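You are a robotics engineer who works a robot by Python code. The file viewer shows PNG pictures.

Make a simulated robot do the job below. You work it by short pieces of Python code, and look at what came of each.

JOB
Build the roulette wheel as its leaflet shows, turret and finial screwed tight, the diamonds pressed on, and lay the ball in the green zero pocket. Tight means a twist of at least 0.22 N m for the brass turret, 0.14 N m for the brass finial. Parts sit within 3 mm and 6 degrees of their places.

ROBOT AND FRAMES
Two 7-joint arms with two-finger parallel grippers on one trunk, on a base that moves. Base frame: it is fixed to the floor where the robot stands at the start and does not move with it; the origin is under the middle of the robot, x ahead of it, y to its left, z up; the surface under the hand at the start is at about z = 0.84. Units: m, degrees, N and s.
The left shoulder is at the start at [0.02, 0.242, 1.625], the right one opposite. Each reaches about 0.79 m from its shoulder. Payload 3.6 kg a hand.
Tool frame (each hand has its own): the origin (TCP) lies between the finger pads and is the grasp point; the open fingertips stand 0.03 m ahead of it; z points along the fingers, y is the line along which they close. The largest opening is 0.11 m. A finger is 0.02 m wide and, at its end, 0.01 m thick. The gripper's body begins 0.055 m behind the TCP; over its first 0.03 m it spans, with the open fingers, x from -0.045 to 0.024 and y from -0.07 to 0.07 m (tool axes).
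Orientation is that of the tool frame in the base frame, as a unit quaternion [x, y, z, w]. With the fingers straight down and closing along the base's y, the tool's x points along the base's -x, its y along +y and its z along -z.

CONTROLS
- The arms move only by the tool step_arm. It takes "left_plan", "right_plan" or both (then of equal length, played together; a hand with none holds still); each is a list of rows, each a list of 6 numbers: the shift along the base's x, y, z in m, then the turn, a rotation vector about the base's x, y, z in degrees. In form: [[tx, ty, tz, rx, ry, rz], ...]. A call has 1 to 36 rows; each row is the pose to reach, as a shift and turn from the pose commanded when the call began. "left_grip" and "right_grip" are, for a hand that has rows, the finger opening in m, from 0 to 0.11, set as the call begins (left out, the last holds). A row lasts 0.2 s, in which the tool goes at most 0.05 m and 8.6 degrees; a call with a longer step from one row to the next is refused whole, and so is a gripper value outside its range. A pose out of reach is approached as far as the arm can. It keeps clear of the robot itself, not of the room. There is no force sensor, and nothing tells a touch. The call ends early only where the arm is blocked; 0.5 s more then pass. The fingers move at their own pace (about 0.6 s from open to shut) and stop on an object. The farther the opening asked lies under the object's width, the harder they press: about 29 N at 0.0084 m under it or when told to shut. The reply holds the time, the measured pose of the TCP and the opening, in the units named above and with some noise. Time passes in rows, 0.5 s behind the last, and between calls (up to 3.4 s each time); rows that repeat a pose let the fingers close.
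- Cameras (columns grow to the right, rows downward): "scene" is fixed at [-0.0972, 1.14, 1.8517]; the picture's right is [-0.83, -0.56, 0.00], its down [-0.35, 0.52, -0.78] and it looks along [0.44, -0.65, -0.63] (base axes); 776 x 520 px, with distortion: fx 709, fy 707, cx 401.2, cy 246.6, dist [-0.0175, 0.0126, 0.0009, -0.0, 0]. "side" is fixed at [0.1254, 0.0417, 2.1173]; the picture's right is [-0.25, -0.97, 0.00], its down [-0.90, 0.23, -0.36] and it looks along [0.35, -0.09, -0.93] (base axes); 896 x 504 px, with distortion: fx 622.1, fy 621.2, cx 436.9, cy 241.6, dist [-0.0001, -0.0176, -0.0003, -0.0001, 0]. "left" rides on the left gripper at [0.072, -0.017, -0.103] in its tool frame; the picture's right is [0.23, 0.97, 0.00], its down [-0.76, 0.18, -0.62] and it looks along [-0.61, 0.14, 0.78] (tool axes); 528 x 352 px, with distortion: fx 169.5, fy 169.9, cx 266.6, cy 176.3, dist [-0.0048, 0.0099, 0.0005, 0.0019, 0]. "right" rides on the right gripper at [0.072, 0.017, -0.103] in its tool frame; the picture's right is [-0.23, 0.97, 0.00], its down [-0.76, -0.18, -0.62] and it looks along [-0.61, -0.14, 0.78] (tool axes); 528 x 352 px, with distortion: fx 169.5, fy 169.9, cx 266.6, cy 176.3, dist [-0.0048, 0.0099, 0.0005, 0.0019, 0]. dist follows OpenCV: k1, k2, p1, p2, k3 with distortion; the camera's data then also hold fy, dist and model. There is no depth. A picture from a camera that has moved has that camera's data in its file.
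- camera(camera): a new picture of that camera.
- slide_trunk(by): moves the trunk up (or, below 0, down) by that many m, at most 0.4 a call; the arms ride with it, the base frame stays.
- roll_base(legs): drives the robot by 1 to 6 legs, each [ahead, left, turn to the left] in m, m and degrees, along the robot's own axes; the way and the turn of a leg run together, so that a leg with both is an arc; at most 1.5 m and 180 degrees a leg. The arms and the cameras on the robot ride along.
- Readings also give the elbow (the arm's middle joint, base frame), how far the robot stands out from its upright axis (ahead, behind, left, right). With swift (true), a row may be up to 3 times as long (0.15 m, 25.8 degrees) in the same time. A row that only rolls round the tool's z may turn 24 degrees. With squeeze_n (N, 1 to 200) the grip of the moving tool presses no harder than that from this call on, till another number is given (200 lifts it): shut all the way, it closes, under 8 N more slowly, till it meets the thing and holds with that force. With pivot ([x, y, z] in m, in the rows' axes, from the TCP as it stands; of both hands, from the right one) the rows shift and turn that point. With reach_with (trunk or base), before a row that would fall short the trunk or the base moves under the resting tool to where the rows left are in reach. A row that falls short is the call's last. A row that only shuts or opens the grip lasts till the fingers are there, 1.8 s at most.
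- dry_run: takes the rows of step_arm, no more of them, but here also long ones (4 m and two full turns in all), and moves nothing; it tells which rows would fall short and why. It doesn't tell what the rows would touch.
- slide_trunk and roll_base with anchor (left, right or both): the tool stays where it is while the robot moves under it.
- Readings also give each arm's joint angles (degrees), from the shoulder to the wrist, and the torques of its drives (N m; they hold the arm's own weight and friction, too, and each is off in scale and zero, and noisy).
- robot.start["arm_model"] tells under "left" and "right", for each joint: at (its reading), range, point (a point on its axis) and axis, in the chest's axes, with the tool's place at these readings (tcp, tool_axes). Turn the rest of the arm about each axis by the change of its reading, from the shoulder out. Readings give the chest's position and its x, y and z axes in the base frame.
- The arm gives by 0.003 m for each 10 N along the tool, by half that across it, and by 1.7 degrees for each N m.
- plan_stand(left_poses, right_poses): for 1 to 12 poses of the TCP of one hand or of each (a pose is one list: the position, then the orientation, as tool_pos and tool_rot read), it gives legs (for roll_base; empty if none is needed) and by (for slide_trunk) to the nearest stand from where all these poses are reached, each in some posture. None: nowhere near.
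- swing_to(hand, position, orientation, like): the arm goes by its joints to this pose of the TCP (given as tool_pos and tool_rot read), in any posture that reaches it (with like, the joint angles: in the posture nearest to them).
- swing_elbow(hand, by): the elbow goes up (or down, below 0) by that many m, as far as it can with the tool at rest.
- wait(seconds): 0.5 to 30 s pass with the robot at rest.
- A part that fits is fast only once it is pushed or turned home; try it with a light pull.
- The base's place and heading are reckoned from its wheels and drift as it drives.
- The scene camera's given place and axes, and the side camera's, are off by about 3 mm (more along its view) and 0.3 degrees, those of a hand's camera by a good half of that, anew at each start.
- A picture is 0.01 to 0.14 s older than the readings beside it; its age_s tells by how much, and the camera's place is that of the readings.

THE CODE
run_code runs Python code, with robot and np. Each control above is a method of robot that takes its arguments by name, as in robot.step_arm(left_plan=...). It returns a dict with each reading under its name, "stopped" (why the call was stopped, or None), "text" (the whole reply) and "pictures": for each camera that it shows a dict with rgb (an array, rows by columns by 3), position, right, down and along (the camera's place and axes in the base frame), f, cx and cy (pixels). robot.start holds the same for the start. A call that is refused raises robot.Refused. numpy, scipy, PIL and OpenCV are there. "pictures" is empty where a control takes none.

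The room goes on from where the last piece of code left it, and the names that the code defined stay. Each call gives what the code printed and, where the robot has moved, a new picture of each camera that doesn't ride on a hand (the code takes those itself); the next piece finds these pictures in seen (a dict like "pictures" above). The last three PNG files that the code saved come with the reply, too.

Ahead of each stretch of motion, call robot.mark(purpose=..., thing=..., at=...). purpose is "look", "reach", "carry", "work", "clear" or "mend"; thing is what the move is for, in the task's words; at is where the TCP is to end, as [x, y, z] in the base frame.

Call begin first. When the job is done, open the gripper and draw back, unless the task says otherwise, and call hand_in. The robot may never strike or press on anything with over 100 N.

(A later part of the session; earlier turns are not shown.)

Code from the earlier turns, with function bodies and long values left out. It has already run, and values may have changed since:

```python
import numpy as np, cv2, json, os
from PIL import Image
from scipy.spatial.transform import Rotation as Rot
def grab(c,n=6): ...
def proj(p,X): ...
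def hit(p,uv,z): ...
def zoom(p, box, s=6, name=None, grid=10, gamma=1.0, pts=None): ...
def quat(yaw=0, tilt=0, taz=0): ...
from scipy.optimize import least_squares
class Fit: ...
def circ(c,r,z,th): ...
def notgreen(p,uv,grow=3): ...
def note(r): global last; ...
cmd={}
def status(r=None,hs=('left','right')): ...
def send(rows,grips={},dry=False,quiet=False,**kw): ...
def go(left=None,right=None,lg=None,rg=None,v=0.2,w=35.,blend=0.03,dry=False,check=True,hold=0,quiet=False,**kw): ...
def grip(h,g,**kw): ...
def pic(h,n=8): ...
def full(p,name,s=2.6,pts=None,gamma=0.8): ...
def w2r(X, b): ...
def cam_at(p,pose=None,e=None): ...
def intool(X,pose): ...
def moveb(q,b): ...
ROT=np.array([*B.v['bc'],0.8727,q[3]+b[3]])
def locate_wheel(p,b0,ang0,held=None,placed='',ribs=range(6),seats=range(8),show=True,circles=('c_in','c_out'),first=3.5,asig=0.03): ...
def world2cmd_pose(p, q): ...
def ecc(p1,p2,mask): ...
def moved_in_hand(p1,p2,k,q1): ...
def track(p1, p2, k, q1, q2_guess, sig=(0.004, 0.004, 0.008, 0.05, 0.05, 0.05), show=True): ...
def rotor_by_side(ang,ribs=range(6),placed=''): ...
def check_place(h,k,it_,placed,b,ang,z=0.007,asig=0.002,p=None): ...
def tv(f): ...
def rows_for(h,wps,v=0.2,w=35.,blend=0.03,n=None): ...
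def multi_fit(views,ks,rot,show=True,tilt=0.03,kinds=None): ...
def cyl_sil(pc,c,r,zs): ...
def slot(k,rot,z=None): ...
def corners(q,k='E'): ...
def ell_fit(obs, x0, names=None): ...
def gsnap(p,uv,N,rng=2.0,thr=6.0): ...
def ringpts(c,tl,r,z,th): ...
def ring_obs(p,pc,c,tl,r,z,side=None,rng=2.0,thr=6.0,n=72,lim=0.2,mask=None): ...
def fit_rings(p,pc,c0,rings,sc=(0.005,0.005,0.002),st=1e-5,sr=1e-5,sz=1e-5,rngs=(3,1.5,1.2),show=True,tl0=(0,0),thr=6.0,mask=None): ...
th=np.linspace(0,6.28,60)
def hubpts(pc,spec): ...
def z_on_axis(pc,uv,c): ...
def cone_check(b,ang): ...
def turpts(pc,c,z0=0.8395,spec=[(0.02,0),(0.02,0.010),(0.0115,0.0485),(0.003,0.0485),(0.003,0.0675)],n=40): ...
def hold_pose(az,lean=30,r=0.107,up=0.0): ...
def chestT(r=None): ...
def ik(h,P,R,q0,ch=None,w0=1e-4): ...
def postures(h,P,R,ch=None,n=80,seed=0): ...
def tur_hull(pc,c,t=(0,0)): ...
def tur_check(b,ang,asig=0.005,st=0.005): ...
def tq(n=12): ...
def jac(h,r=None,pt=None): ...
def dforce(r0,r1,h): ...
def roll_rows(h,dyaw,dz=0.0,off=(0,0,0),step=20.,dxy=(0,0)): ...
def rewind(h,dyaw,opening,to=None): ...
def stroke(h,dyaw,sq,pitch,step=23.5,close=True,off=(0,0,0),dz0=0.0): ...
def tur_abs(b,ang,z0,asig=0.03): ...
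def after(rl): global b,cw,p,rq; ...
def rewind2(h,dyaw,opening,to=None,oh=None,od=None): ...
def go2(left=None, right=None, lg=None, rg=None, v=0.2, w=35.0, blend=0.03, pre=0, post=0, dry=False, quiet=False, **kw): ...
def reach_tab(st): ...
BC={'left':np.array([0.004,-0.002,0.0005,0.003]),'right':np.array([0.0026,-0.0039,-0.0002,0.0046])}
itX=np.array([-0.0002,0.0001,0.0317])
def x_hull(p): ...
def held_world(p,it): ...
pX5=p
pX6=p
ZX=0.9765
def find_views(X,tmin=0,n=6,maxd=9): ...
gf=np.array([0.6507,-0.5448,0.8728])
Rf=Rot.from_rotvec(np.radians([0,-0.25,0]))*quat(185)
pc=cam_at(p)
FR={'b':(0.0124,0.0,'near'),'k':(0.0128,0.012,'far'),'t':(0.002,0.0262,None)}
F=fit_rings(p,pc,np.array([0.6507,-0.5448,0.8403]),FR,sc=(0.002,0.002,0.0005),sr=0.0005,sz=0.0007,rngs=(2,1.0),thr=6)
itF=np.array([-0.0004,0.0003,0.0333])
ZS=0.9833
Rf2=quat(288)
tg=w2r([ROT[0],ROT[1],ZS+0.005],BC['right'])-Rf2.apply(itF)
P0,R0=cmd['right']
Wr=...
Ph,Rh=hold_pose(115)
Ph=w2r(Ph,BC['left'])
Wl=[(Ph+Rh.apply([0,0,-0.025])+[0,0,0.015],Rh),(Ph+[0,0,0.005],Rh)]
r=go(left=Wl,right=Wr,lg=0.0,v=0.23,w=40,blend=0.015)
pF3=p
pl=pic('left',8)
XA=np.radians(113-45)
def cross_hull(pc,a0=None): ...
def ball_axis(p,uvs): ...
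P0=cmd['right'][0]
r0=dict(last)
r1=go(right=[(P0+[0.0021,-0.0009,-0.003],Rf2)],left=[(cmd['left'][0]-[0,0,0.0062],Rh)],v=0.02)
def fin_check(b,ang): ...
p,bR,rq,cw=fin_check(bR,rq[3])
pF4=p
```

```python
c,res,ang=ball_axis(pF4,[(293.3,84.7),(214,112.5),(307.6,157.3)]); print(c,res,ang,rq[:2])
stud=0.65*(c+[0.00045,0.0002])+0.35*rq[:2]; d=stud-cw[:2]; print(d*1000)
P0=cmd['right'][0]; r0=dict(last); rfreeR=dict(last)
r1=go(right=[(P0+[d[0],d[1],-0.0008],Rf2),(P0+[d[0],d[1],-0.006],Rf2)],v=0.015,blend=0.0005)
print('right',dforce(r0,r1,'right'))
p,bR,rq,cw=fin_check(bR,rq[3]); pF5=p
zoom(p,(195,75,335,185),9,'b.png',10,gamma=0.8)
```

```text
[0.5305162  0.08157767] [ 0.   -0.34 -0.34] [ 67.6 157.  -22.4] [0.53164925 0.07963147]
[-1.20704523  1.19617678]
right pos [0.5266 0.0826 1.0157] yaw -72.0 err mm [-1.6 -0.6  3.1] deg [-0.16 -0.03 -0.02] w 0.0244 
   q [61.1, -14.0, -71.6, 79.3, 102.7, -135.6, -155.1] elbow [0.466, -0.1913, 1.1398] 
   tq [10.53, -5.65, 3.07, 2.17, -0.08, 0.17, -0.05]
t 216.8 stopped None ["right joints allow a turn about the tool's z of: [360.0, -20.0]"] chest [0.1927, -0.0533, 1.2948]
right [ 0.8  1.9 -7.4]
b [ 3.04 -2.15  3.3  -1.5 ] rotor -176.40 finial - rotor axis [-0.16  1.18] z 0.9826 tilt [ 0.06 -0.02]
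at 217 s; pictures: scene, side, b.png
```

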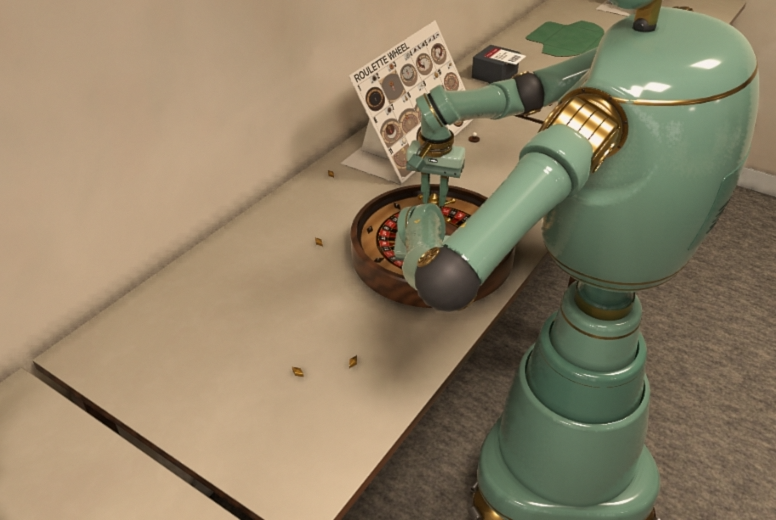

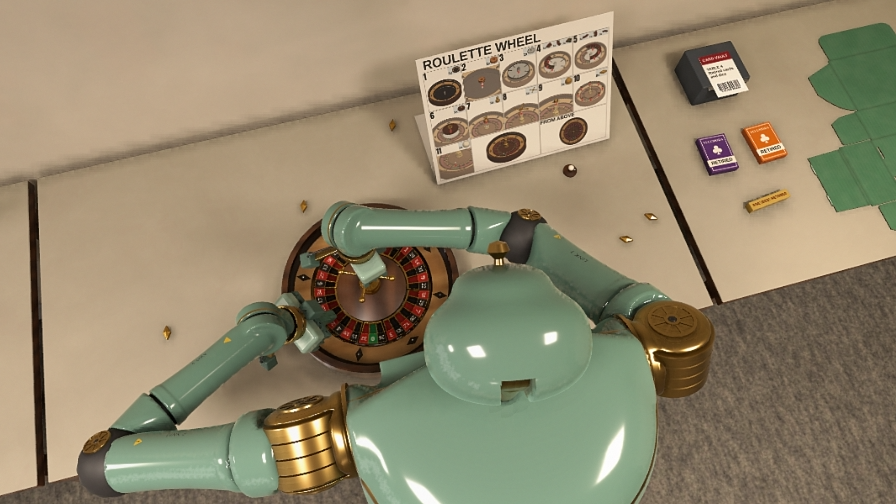

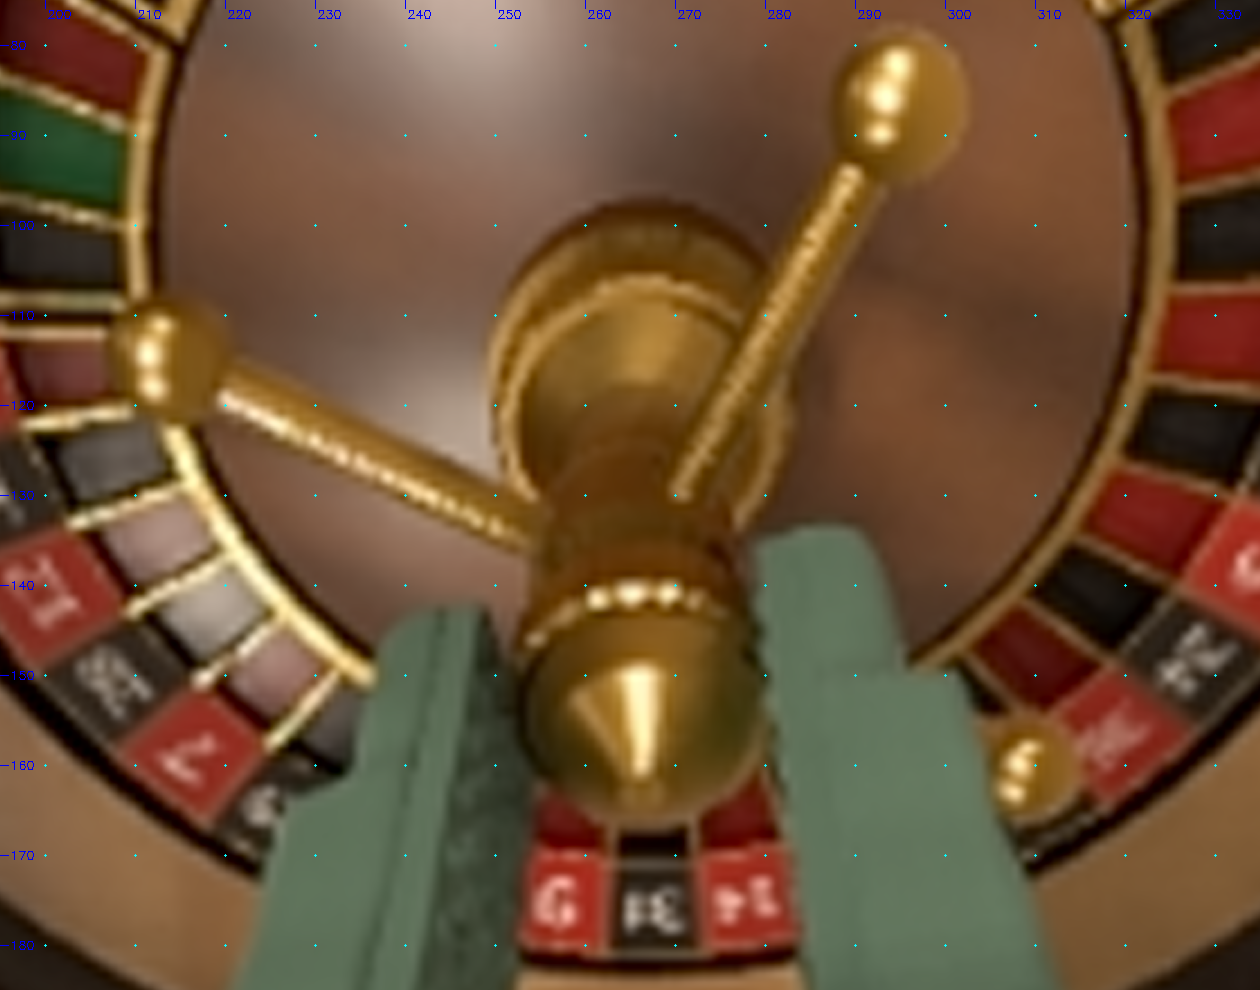

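```python
def sphere_fit(p,pc,c0,r,z_fixed=True,sr=0.0003,rngs=(2.5,1.2),excl=None,thr=5,sz=1e-5):
    F=Fit(); F.add('c',c0,[0.003,0.003,sz]); F.add('r',[r],sr); t=np.linspace(0,2*np.pi,48,endpoint=False)
    def sil(v,t):
        d=v['c']-pc['position']; L=np.linalg.norm(d); d=d/L; e1=np.cross(d,[0.3,0.5,0.1]); e1/=np.linalg.norm(e1); e2=np.cross(d,e1); rr=v['r'][0]
        return v['c']-d*rr*rr/L+rr*np.sqrt(1-(rr/L)**2)*(np.cos(t)[:,None]*e1+np.sin(t)[:,None]*e2)
    for rg in rngs:
        uv=proj(pc,sil(F.v,t)); N=uv-proj(pc,F.v['c'][None]); N/=np.linalg.norm(N,axis=1)[:,None]; u2,ok=gsnap(p,uv,N,rg,thr)
        for d in(-1.5,0,2): ok&=notgreen(p,u2+d*N)
        if excl is not None: ok&=excl(sil(F.v,t))
        F.solve(lambda v:[((proj(pc,sil(v,t[ok]))-u2[ok])*N[ok]).sum(1)/0.35])
    F.uv=u2[ok]; return F
def cross_fit(p,uvs,z=None):
    pc=p['cam']; z=ZX-0.0058 if z is None else z; X=[];U=[]
    for uv in uvs:
        c0=hit(pc,uv,z); u=c0[:2]-ROT[:2]; u/=np.linalg.norm(u)
        F=sphere_fit(p,pc,c0,0.0062,excl=lambda S:((S[:,:2]-c0[:2])@u>-0.0045)); X.append(F.v['c']); U.append(F.uv)
    X=np.array(X); a0=np.arctan2(X[0,1]-ROT[1],X[0,0]-ROT[0]); k=np.round((np.arctan2(X[:,1]-ROT[1],X[:,0]-ROT[0])-a0)/(np.pi/2))
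    def f(x):
        P=np.c_[x[0]+0.05*np.cos(x[2]+k*np.pi/2),x[1]+0.05*np.sin(x[2]+k*np.pi/2),np.full(len(k),x[3])]
        return np.r_[(proj(pc,P)-proj(pc,X)).ravel()/0.2,(x[3]-z)/0.001]
    o=least_squares(f,[*ROT[:2],a0,z],x_scale=0.001); return o.x,o.fun.round(1),np.vstack(U)
for p,uvs in[(pF3,[(297.3,88),(219,114.5),(310,157)]),(pF4,[(293.3,84.7),(214,112.5),(307.6,157.3)]),(pF5,[(295,86.7),(214,114.7),(308.7,160)])]:
    x,f,U=cross_fit(p,uvs); cw_=held_world(p,itF); print(x.round(4),f,'finial - cross centre',((cw_[:2]-x[:2])*1000).round(2),'dz %.1f'%((cw_[2]-x[3]-0.0058)*1000))
zoom(pF5,(195,70,335,185),9,'b.png',10,gamma=0.8,pts=U)
# the same fit on the pictures where the cross's own pose in the hand is known
for p in(pX5,pX6):
    x,f,U=cross_fit(p,[(304.3,98),(210,120.5)]); cw_=held_world(p,itX); print(x.round(4),f,'hand axis - cross centre',((cw_[:2]-x[:2])*1000).round(2),'dz %.1f'%((cw_[2]-x[3]+0.0058)*1000))
psc=grab('scene',10); zoom(psc,(415,170,460,215),18,'a.png',5,gamma=0.8)
```

```text
[0.5317 0.0802 1.1765 0.9708] [-3.3 -4.2  4.2 -0.1 -0.7  5.7  0.1] finial - cross centre [-2.65  0.41] dz 13.0
[0.5306 0.0814 1.1653 0.9703] [-1.6  0.8  0.2 -1.5  1.8  0.8 -0.4] finial - cross centre [ 1.83 -1.6 ] dz 9.9
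[0.531  0.0816 1.1702 0.9707] [-1.6 -0.1  0.8 -1.1  1.1  1.4 -0. ] finial - cross centre [ 0.73 -0.86] dz 6.1
[ 0.5314  0.0797 -1.9647  0.9703] [ 0.1 -0.  -0.1  0.  -0.4] hand axis - cross centre [-0.14 -0.33] dz -0.1
[ 0.5317  0.08   -1.956   0.9692] [ 0.4 -0.  -0.4  0.2 -1.5] hand axis - cross centre [-0.52 -0.63] dz -0.6
at 217 s; pictures: b.png, a.png
```

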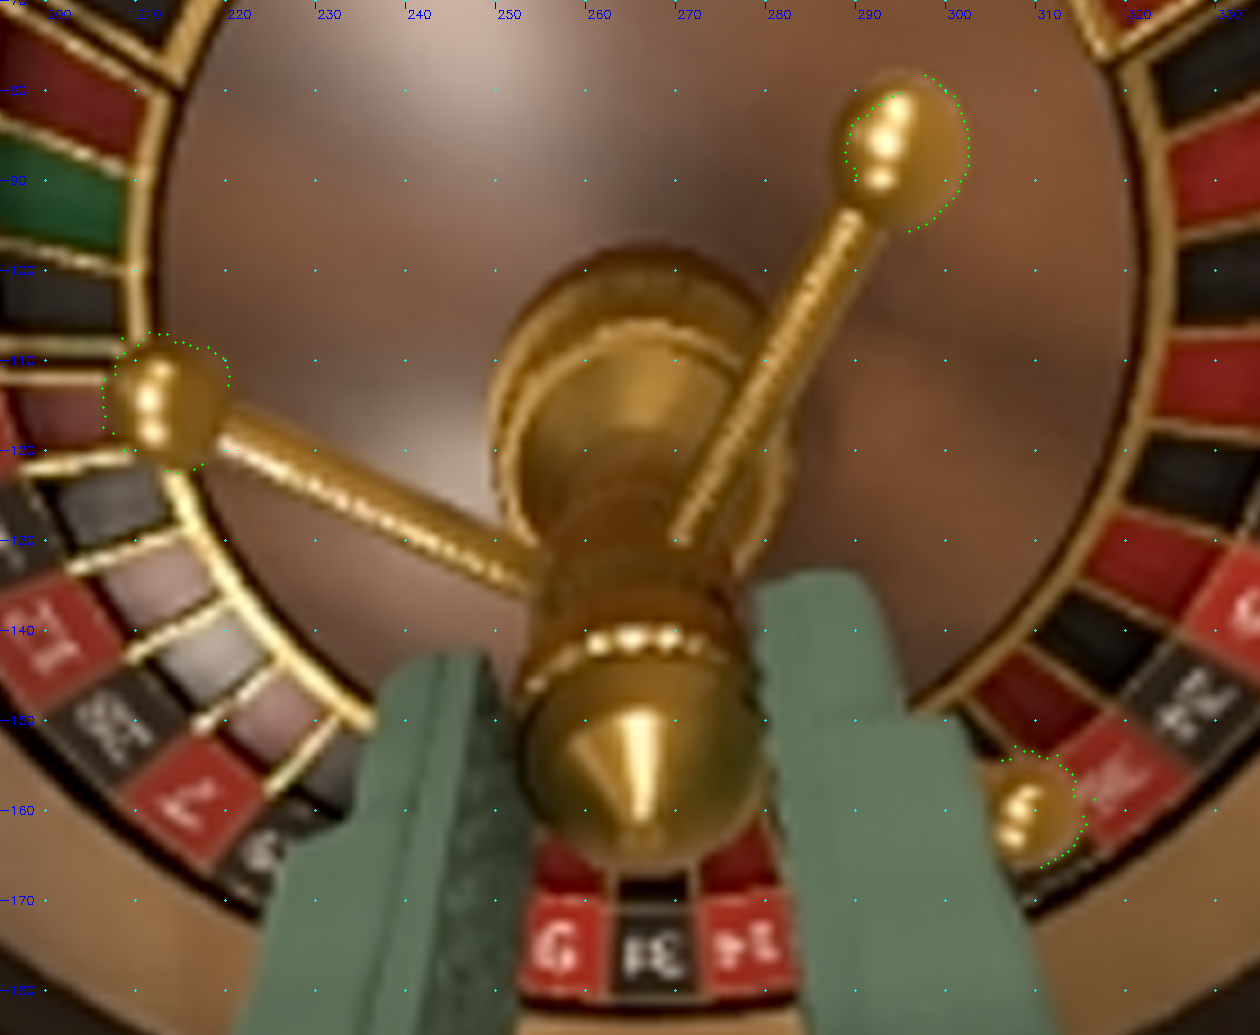

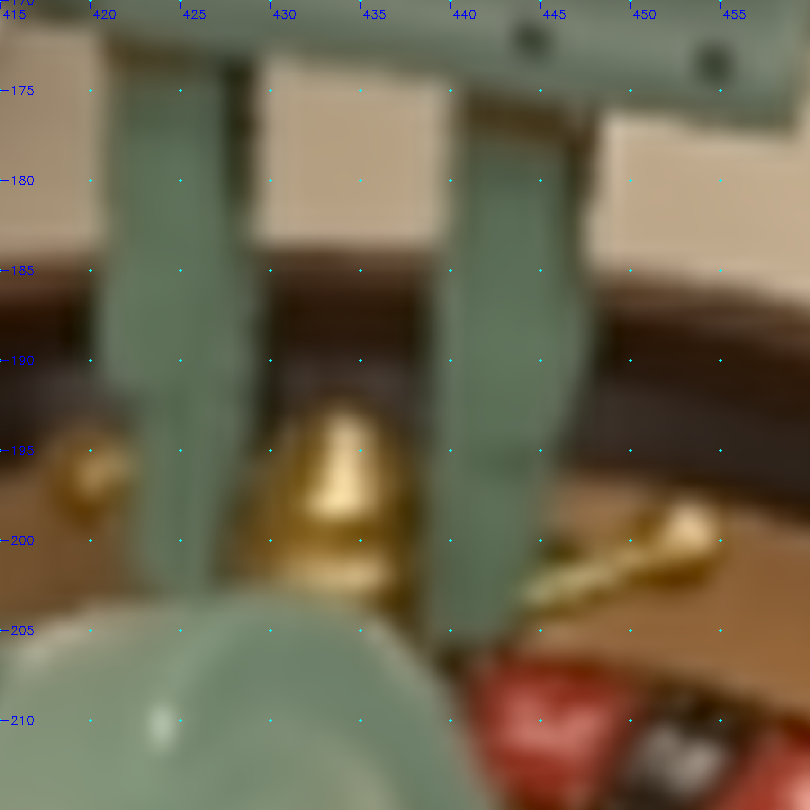

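```python
robot.mark(purpose='work',thing='brass finial (screw it on)',at=cmd['right'][0].tolist())
rows=roll_rows('right',-175,0.0,(0,0,0),step=20)
for i,r_ in enumerate(rows):
    f=min(1,(i+1)/4); r_[0]+=0.0002*f; r_[1]+=0.0010*f
t=robot.dry_run(right_plan=rows)['text']; assert 'every row' in t,t
r1=send({'right':rows}); print('right',dforce(rfreeR,r1,'right'))
p,bR,rq,cw=fin_check(bR,rq[3]); pF6=p
zoom(p,(195,75,335,185),9,'b.png',10,gamma=0.8)
```

```text
right pos [0.5269 0.0824 1.0127] yaw 113.4 err mm [-1.5 -1.8  0.1] deg [ 0.06 -0.32  0.35] w 0.0244 
   q [74.7, -11.2, -86.9, 79.3, 107.4, -113.7, 13.6] elbow [0.4969, -0.2038, 1.1982] 
   tq [14.36, -2.97, 5.88, 1.63, 0.06, -0.18, -0.05]
t 219.1 stopped None ["right joints allow a turn about the tool's z of: [180.0, -190.0]"] chest [0.1918, -0.0524, 1.2954]
right [ 1.  -2.4  3.3]
b [ 3.42 -3.74  0.4   4.07] rotor -176.10 finial - rotor axis [-0.68  1.78] z 0.9797 tilt [-0.01 -0.06]
at 219 s; pictures: scene, side, b.png
```

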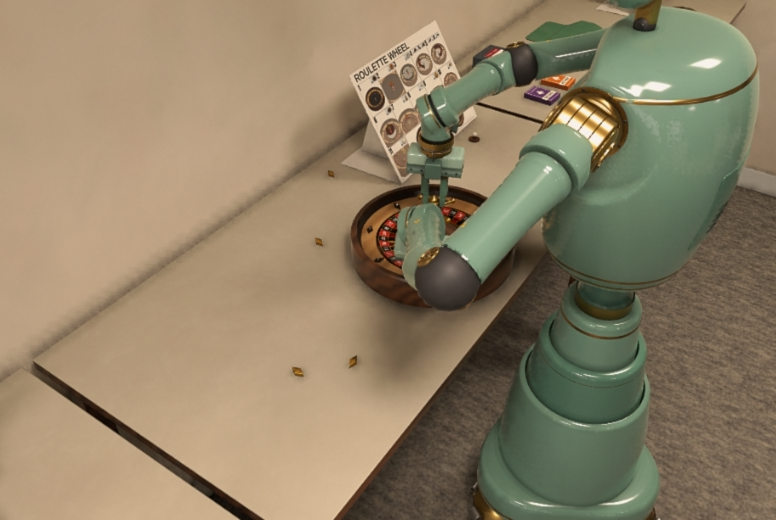

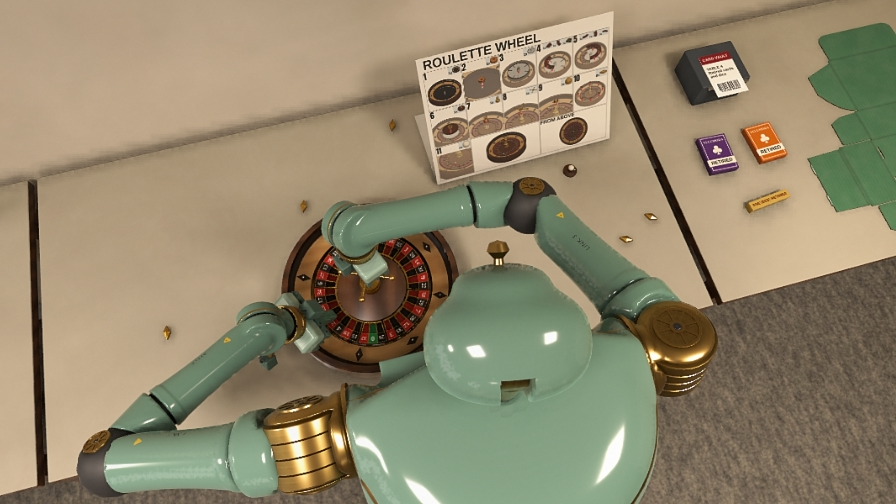

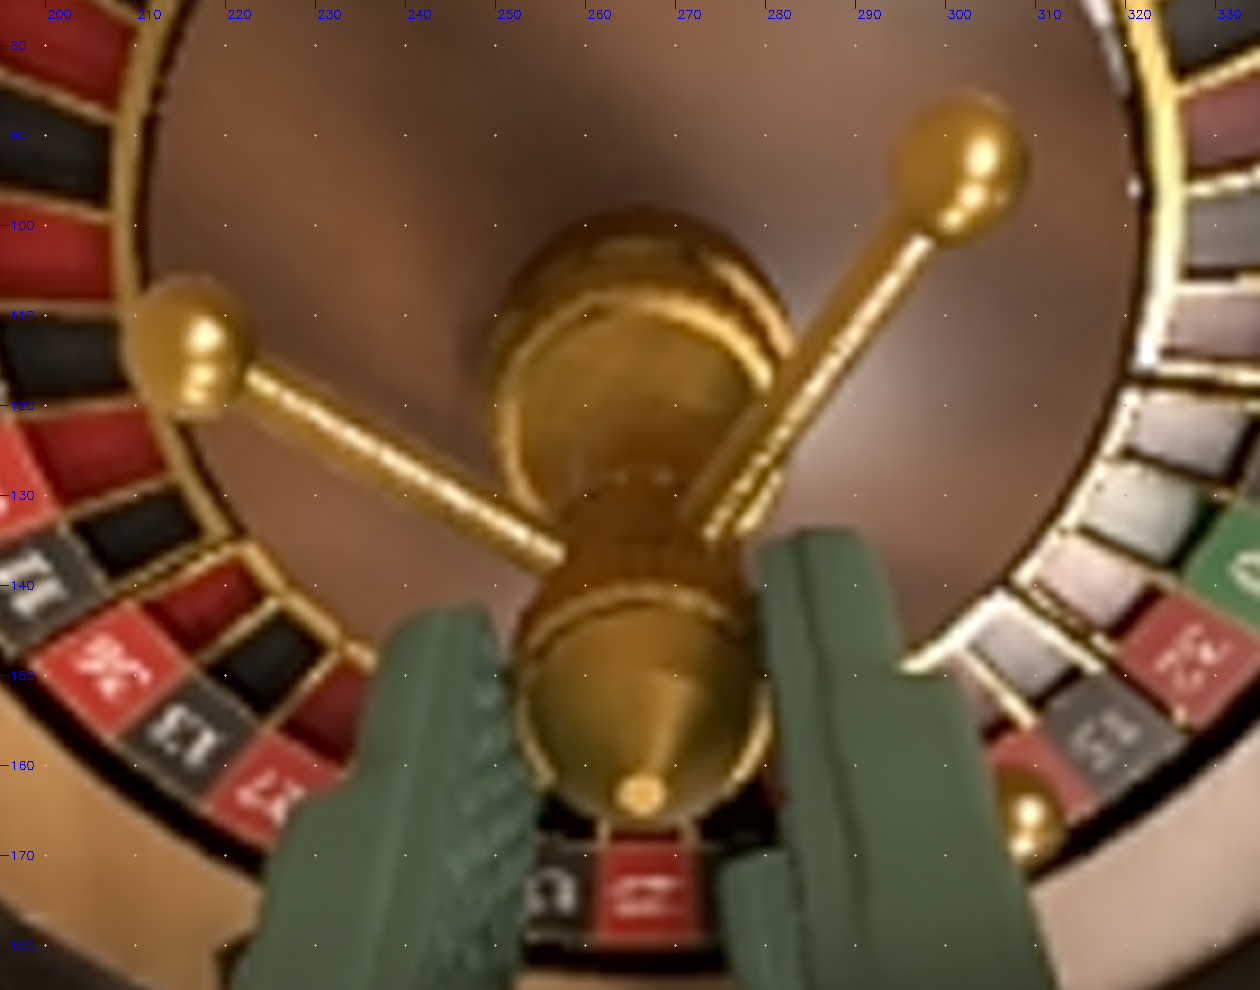

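```python
r0=dict(last)
rows=roll_rows('right',-168,0.0,(0,0,0),step=21.5)
for i,r_ in enumerate(rows): r_[2]+=-0.0018*min(1,(i+1)/3)-0.0004*(i+1)/len(rows)
t=robot.dry_run(right_plan=rows)['text']; assert 'every row' in t,t
r1=send({'right':rows}); print('right',dforce(r0,r1,'right'))
p,bR,rq,cw=fin_check(bR,rq[3]); pF7=p
zoom(p,(195,75,335,185),9,'b.png',10,gamma=0.8)
```

```text
right pos [0.5276 0.0831 1.0116] yaw -55.2 err mm [-0.8 -1.1  1.2] deg [ 0.31 -0.16 -0.18] w 0.0244 
   q [92.9, -13.2, -106.2, 79.4, 117.6, -87.8, 173.4] elbow [0.5092, -0.1971, 1.2795] 
   tq [13.22, -0.33, 3.84, -1.65, -0.23, -0.35, 0.03]
t 221.0 stopped None ["right joints allow a turn about the tool's z of: [10.0, -360.0]"] chest [0.1927, -0.0537, 1.2929]
right [ 3.3  0.  -6.1]
b [ 2.67 -2.38  1.7  -1.65] rotor -176.24 finial - rotor axis [0.04 2.52] z 0.9788 tilt [ 0.37 -0.07]
at 221 s; pictures: scene, side, b.png
```

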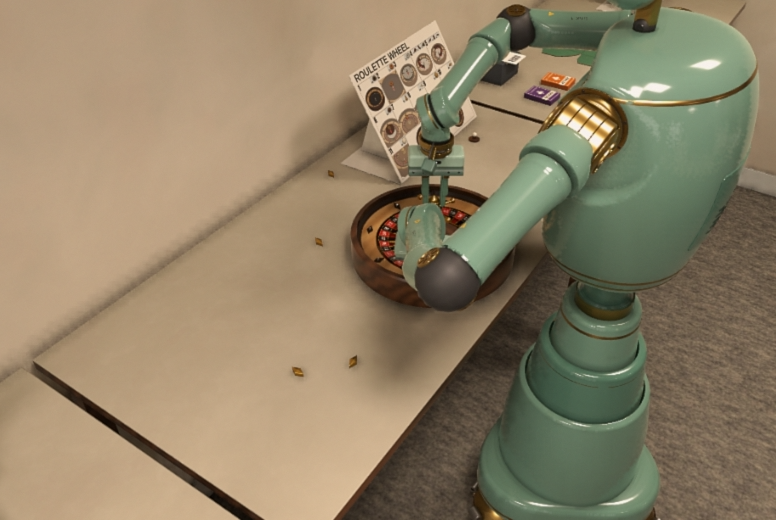

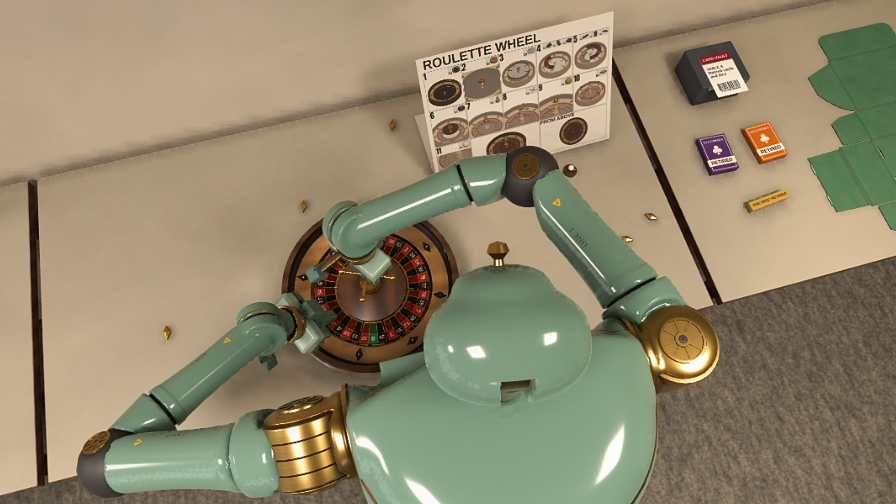

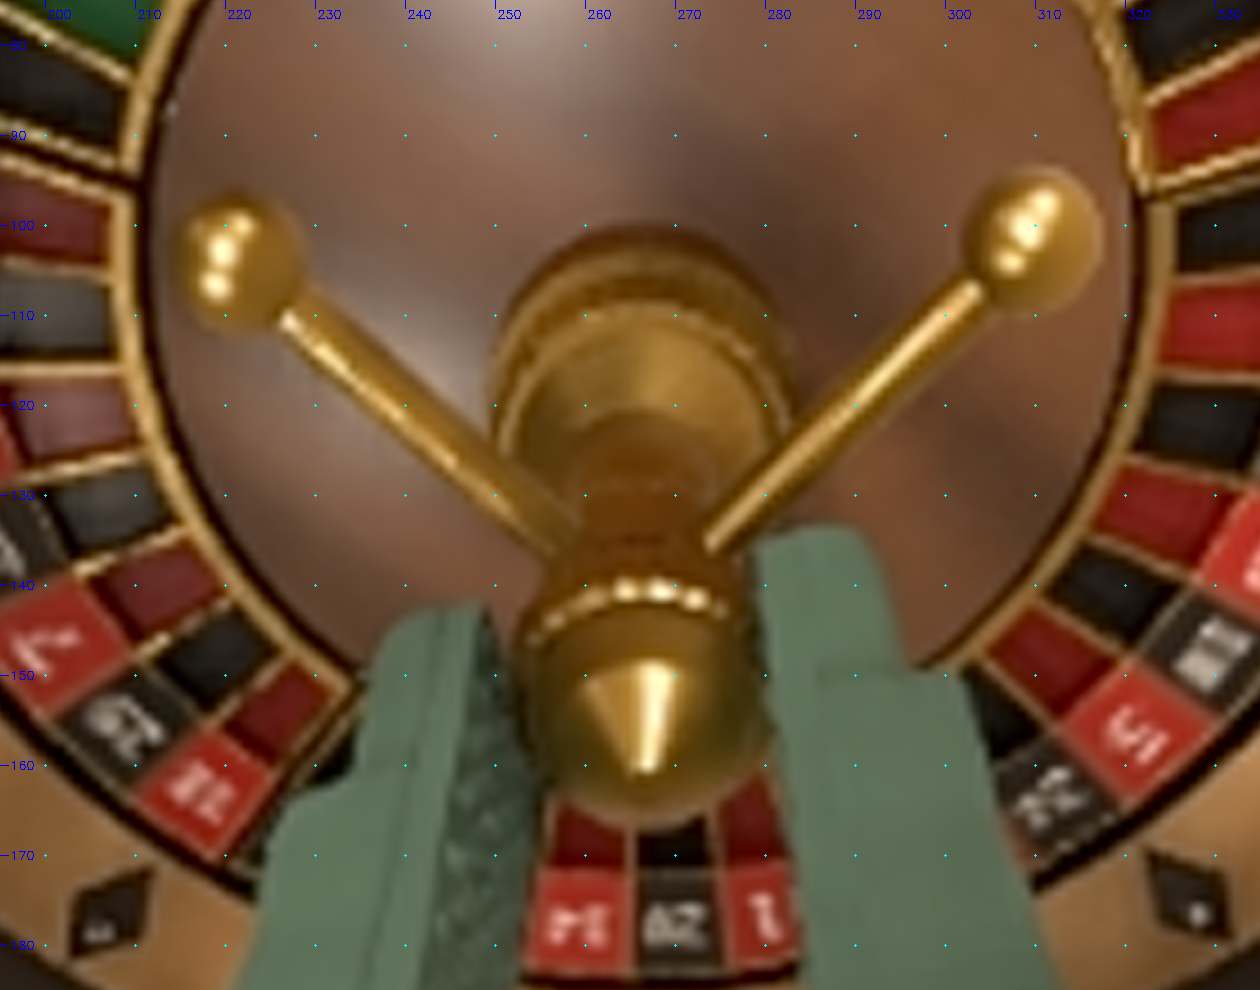

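```python
P0=cmd['right'][0]
r=rewind2('right',338,0.036,to=P0+[0.0,-0.0003,0.0008]); rfreeR=dict(r); status(r,['right'])
p,bR,rq,cw=fin_check(bR,rq[3]); pF8=p
def fin_z(p,rq,uv0=(266.3,163)):
    F=fit_rings(p,p['cam'],hit(p['cam'],uv0,cw[2]+0.0264)-[0,0,0.0],{'t':(0.002,0,None)},sc=(0.003,0.003,1e-5),sr=0.0002,rngs=(2,1.0),thr=6,show=False); return F.v['c']
zoom(p,(215,95,315,185),10,'a.png',10,gamma=0.8)
r=stroke('right',-330,14,0.001,dz0=-0.0003); print('q7',r['right_joint torques'][6],dforce(rfreeR,r,'right'))
p,bR,rq,cw=fin_check(bR,rq[3]); pF9=p
zoom(p,(195,75,335,185),9,'b.png',10,gamma=0.8)
```

```text
right pos [0.5278 0.0831 1.0104] yaw -76.8 err mm [-0.6 -0.8 -0.8] deg [-0.   -0.    0.24] w 0.0362 
   q [63.1, -13.2, -74.5, 78.8, 102.4, -130.6, -152.5] elbow [0.472, -0.1966, 1.1487] 
   tq [12.78, -6.32, 4.32, 3.08, 0.02, 0.0, -0.02]
t 224.9 stopped None ["right joints allow a turn about the tool's z of: [350.0, -20.0]"] chest [0.1929, -0.0543, 1.2954]
b [ 3.89 -2.47  0.41  3.22] rotor -176.46 finial - rotor axis [1.04 1.62] z 0.9783 tilt [0.14 0.02]
right pos [0.5272 0.084  1.0101] yaw -47.0 err mm [-1.2  0.1  0.1] deg [ 0.11 -0.05 -0.03] w 0.0247 
   q [92.4, -13.2, -106.1, 79.0, 117.3, -88.2, 165.2] elbow [0.5096, -0.1978, 1.2759] 
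   tq [15.33, -1.08, 5.89, -1.7, -0.19, -0.21, -0.01]
t 229.2 stopped None ["right joints allow a turn about the tool's z of: [20.0, -350.0]"] chest [0.1928, -0.052, 1.2946]
q7 -0.01 [ 4.  -0.8  6.4]
b [ 2.73 -2.67  0.62 -0.07] rotor -176.47 finial - rotor axis [0.15 1.9 ] z 0.9773 tilt [ 0.21 -0.01]
at 229 s; pictures: scene, side, a.png, b.png
```

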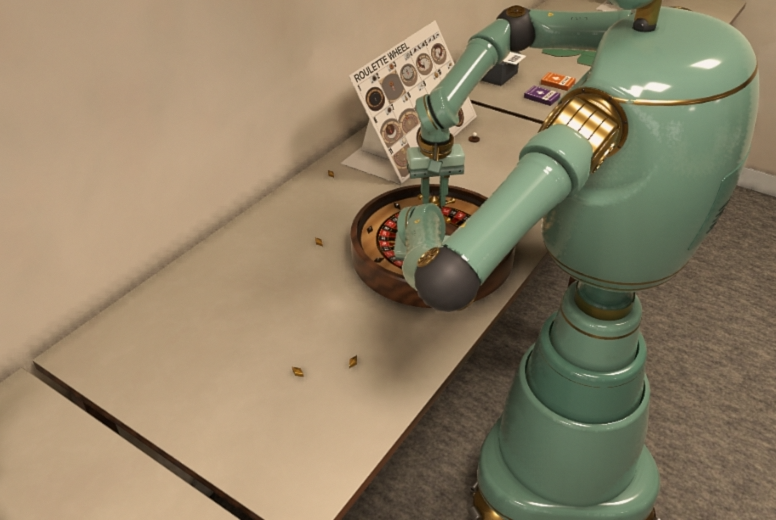

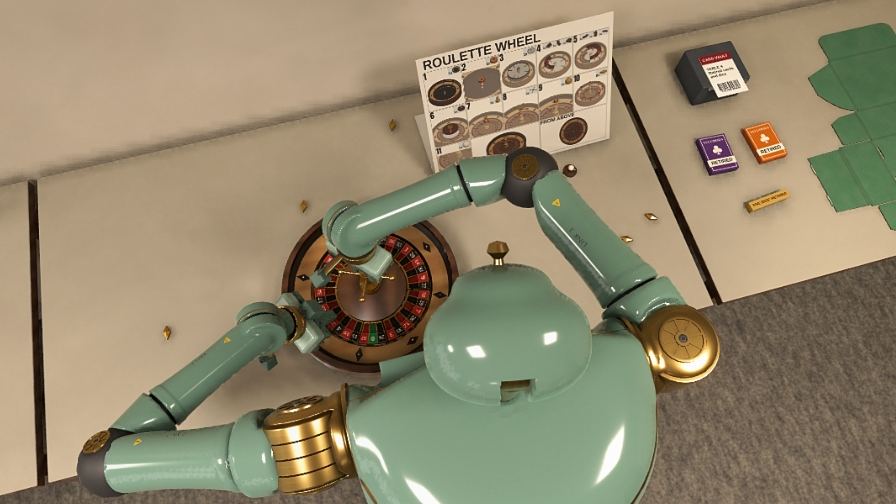

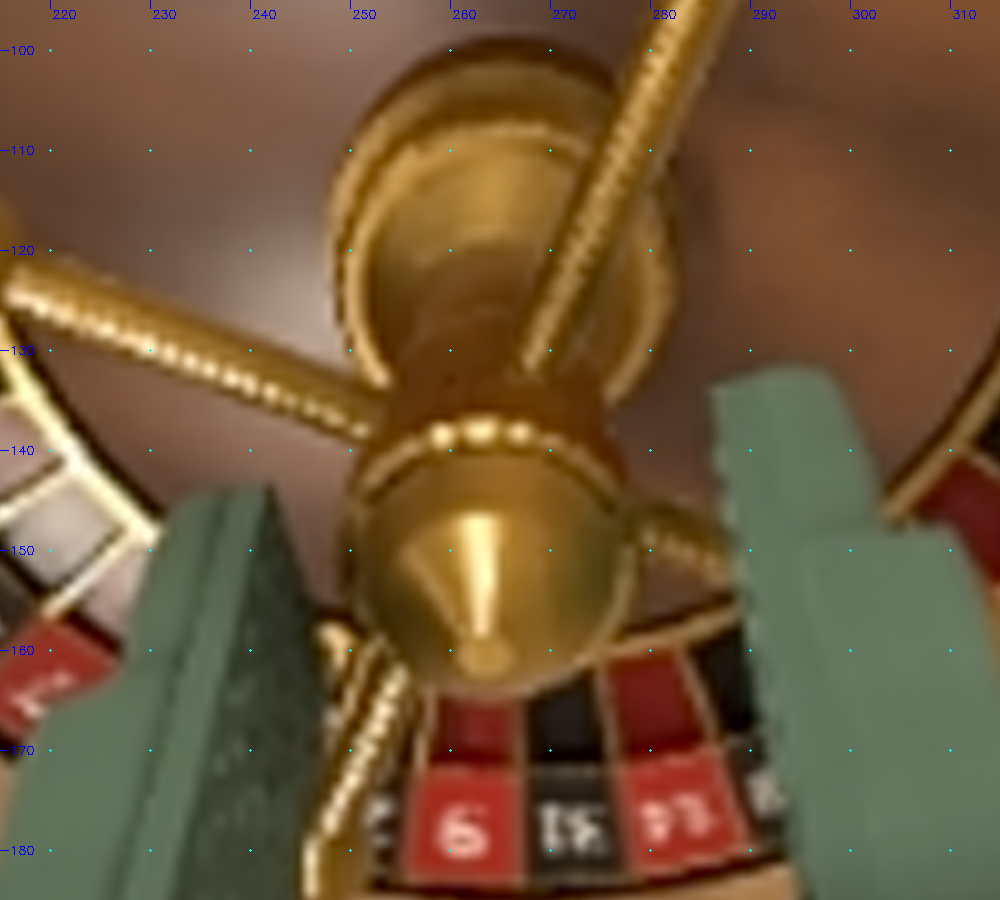

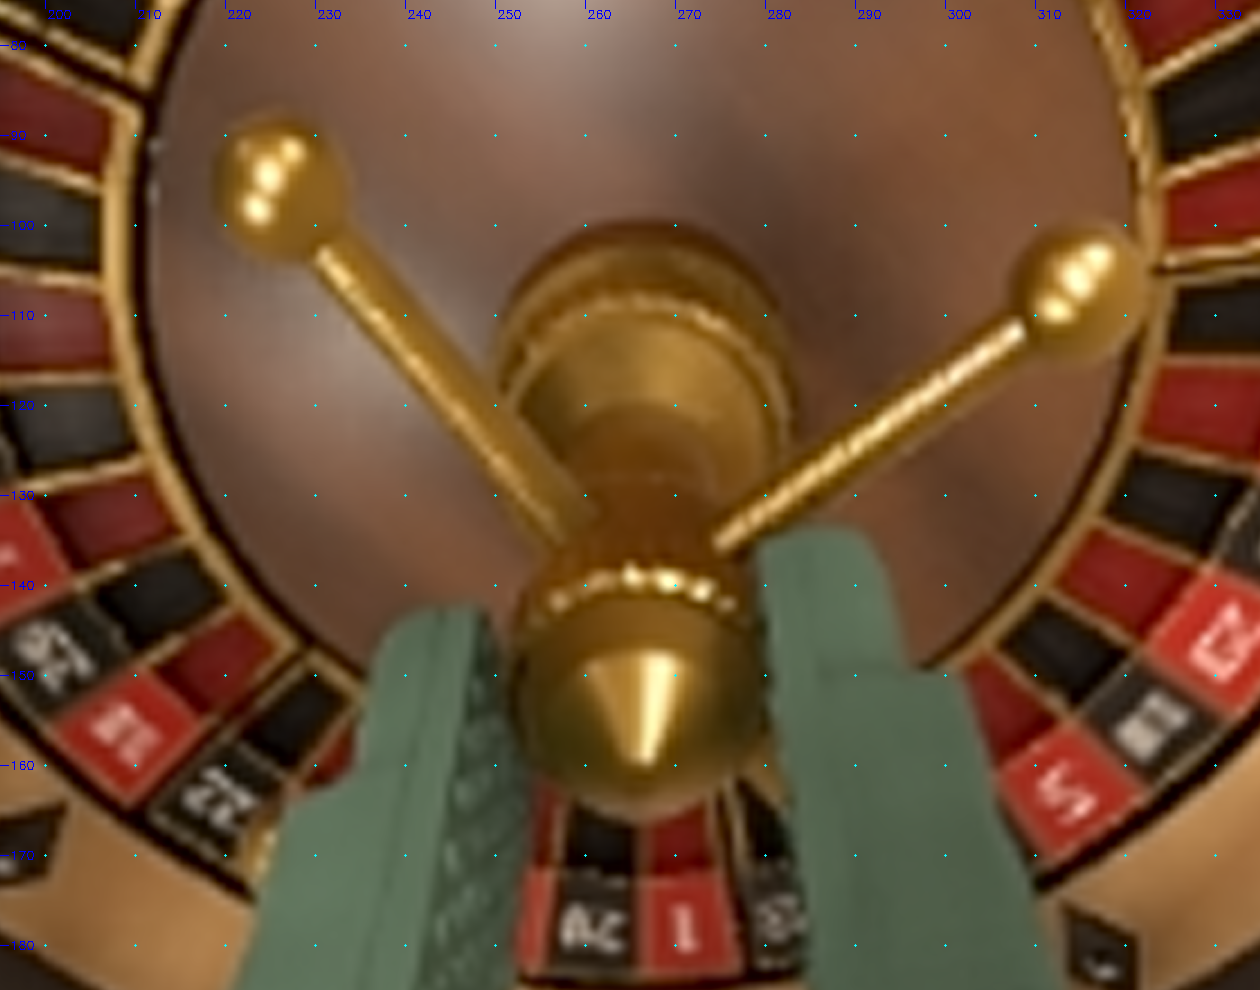

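```python
P0=cmd['right'][0]
r=rewind2('right',330,0.036,to=P0+[-0.0011,0.0,0.0]); rfreeR=dict(r); print('free q7',r['right_joint torques'][6])
p,bR,rq,cw=fin_check(bR,rq[3]); pF10=p
ims=[zoom(p,(205,75,325,185),5.5,gamma=0.8)]
for i in range(3):
    r=stroke('right',-94 if i<2 else -140,200,0.001,close=(i==0)); print('q7',r['right_joint torques'][6],dforce(rfreeR,r,'right'))
    p,bR,rq,cw=fin_check(bR,rq[3]); ims.append(zoom(p,(205,75,325,185),5.5,gamma=0.8))
    if r['right_joint torques'][6]>0.08 or abs(np.degrees(rq[3])+176.4)>0.7: break
while len(ims)<4: ims.append(ims[0]*0)
Image.fromarray(np.vstack([np.hstack(ims[:2]),np.hstack(ims[2:4])])).save('a.png')
```

```text
free q7 -0.04
b [ 3.99 -1.98  0.92  2.03] rotor -176.48 finial - rotor axis [0.03 2.08] z 0.9776 tilt [0.07 0.08]
right pos [0.5275 0.0829 1.0096] yaw -170.8 err mm [ 0.2 -1.  -0.1] deg [-0.21 -0.25  0.18] w 0.0246 
   q [69.8, -11.9, -82.2, 79.0, 105.1, -120.5, -60.4] elbow [0.4859, -0.2021, 1.1715] 
   tq [13.25, -3.54, 5.43, 1.89, -0.25, -0.25, -0.02]
t 234.7 stopped None ["right joints allow a turn about the tool's z of: [260.0, -120.0]"] chest [0.1915, -0.0526, 1.2946]
q7 -0.02 [ 1.7 -1.4  1.1]
b [ 3.35 -2.95  0.35  3.45] rotor -176.80 finial - rotor axis [-1.05  1.12] z 0.9768 tilt [-0.13 -0.22]
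right pos [0.5275 0.0842 1.0086] yaw 95.1 err mm [ 0.2  0.3 -0.9] deg [ 0.09 -0.24  0.11] w 0.0246 
   q [77.9, -11.2, -90.8, 79.2, 108.6, -108.4, 30.2] elbow [0.5001, -0.2048, 1.2091] 
   tq [14.64, -2.63, 5.43, 0.95, 0.36, -0.62, 0.04]
t 235.8 stopped None ["right joints allow a turn about the tool's z of: [160.0, -210.0]"] chest [0.1937, -0.0518, 1.295]
q7 0.04 [-0.  -5.6  5.5]
b [ 3.94 -2.67  0.25  4.96] rotor -176.82 finial - rotor axis [-1.04  2.14] z 0.9764 tilt [ 0.07 -0.11]
right pos [0.5268 0.0828 1.0092] yaw -44.9 err mm [-0.5 -1.1  0.1] deg [ 0.23 -0.34  0.08] w 0.0246 
   q [92.7, -13.3, -106.3, 79.5, 117.1, -88.0, 163.5] elbow [0.5107, -0.1962, 1.2776] 
   tq [12.91, -1.99, 5.81, 0.4, 0.59, 0.51, -0.03]
t 237.4 stopped None ["right joints allow a turn about the tool's z of: [20.0, -350.0]"] chest [0.1938, -0.0541, 1.2941]
q7 -0.03 [0.  0.8 3.6]
b [ 3.65 -2.76  0.47  1.65] rotor -176.71 finial - rotor axis [0.09 1.75] z 0.9762 tilt [ 0.19 -0.17]
at 237 s; pictures: scene, side, a.png
```

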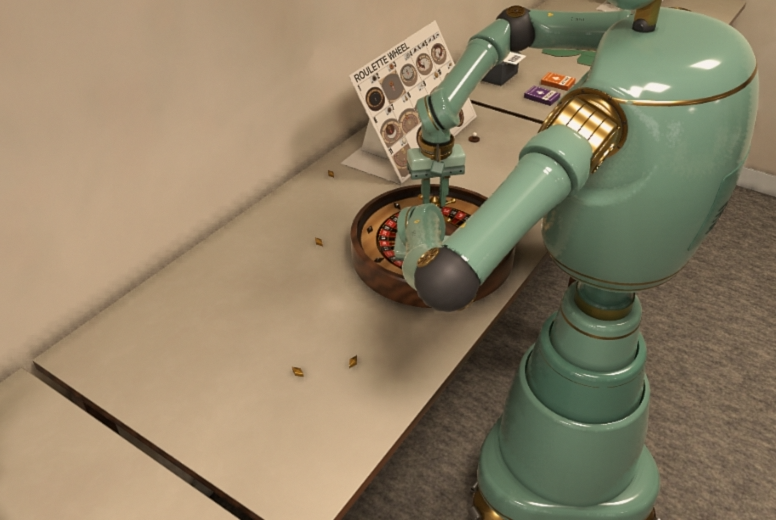

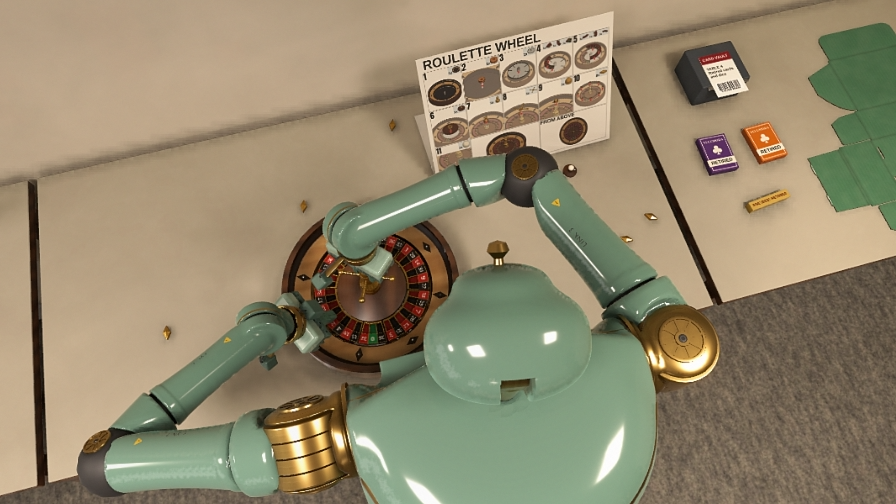

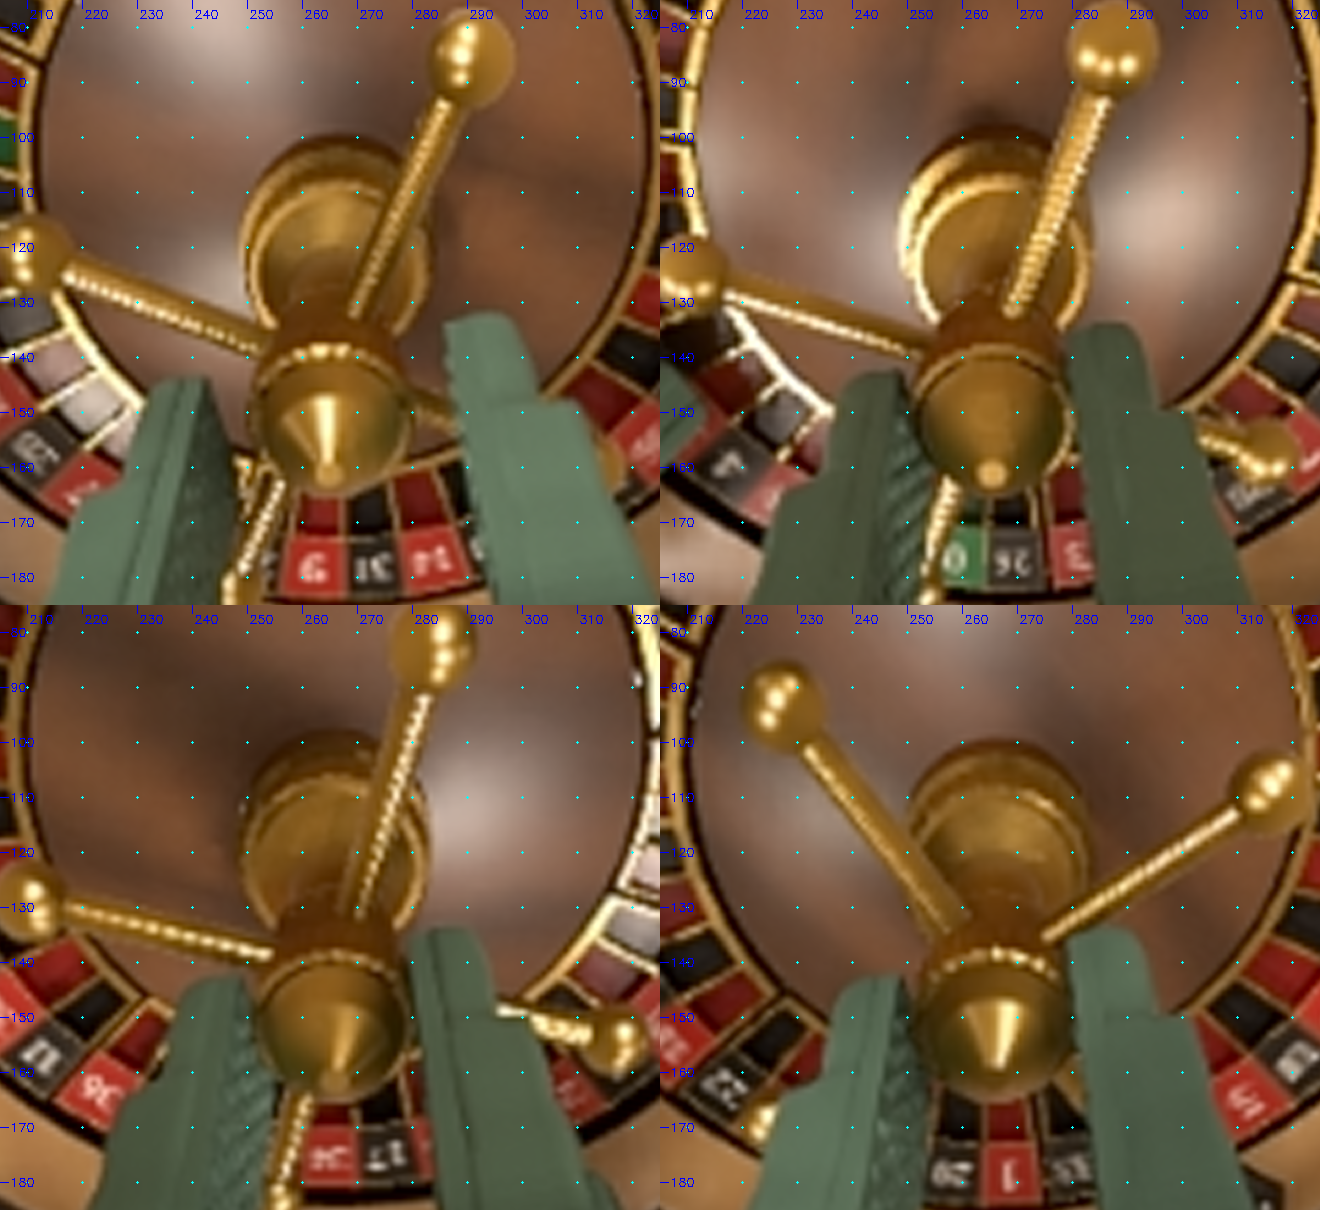

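```python
P0=cmd['right'][0]
r=rewind2('right',328,0.036,to=P0+[-0.0002,0.0005,0.0002]); rfreeR=dict(r); print('free q7',r['right_joint torques'][6])
p,bR,rq,cw=fin_check(bR,rq[3]); pF11=p
ims=[zoom(p,(205,75,325,185),5.5,gamma=0.8)]
for i in range(3):
    r=stroke('right',-94 if i<2 else -140,200,0.001,close=(i==0)); print('q7',r['right_joint torques'][6],dforce(rfreeR,r,'right'))
    p,bR,rq,cw=fin_check(bR,rq[3]); ims.append(zoom(p,(205,75,325,185),5.5,gamma=0.8))
    if r['right_joint torques'][6]>0.08 or abs(np.degrees(rq[3])+176.6)>0.7: break
while len(ims)<4: ims.append(ims[0]*0)
Image.fromarray(np.vstack([np.hstack(ims[:2]),np.hstack(ims[2:4])])).save('a.png')
```

```text
free q7 -0.03
b [ 3.6  -2.46  0.09  2.63] rotor -176.57 finial - rotor axis [-0.53  2.16] z 0.9761 tilt [0.09 0.1 ]
right pos [0.5264 0.084  1.0084] yaw -170.9 err mm [-0.7 -0.4 -0.6] deg [-0.24  0.1   0.06] w 0.0247 
   q [70.0, -11.9, -82.5, 78.7, 105.4, -120.0, -60.7] elbow [0.4865, -0.2011, 1.1761] 
   tq [14.32, -4.94, 5.16, 2.56, -0.05, -0.1, 0.0]
t 242.8 stopped None ["right joints allow a turn about the tool's z of: [260.0, -120.0]"] chest [0.1918, -0.0533, 1.2959]
q7 0.0 [ 0.6 -1.8  2.8]
b [ 3.55 -3.21  0.35  2.59] rotor -176.90 finial - rotor axis [-1.13  1.31] z 0.9761 tilt [-0.16  0.06]
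right pos [0.5273 0.0828 1.0084] yaw 94.6 err mm [ 0.2 -1.6 -0.4] deg [ 0.17 -0.15 -0.38] w 0.0247 
   q [76.9, -11.1, -89.9, 79.1, 108.1, -109.3, 30.8] elbow [0.5012, -0.2075, 1.2057] 
   tq [13.87, -2.7, 5.86, 1.72, 0.17, -0.26, 0.03]
t 244.1 stopped None ["right joints allow a turn about the tool's z of: [160.0, -210.0]"] chest [0.1916, -0.0531, 1.2959]
q7 0.03 [ 0.3 -3.7  4.4]
b [ 4.17 -3.55  0.33 -5.3 ] rotor -176.78 finial - rotor axis [-0.88  1.79] z 0.9758 tilt [0.11 0.07]
right pos [0.5271 0.0827 1.0081] yaw -44.9 err mm [-0.  -1.7 -0.3] deg [ 0.17 -0.19  0.08] w 0.0247 
   q [91.7, -13.1, -105.3, 79.3, 116.6, -89.2, 163.9] elbow [0.512, -0.1961, 1.2738] 
   tq [13.72, -1.48, 5.42, -0.37, 0.2, 0.09, -0.02]
t 245.6 stopped None ["right joints allow a turn about the tool's z of: [20.0, -350.0]"] chest [0.1933, -0.0522, 1.293]
q7 -0.02 [ 1.8 -1.   3.8]
b [ 3.79 -2.83  0.43  0.98] rotor -176.73 finial - rotor axis [0.02 2.19] z 0.9755 tilt [ 0.21 -0.1 ]
at 246 s; pictures: scene, side, a.png
```

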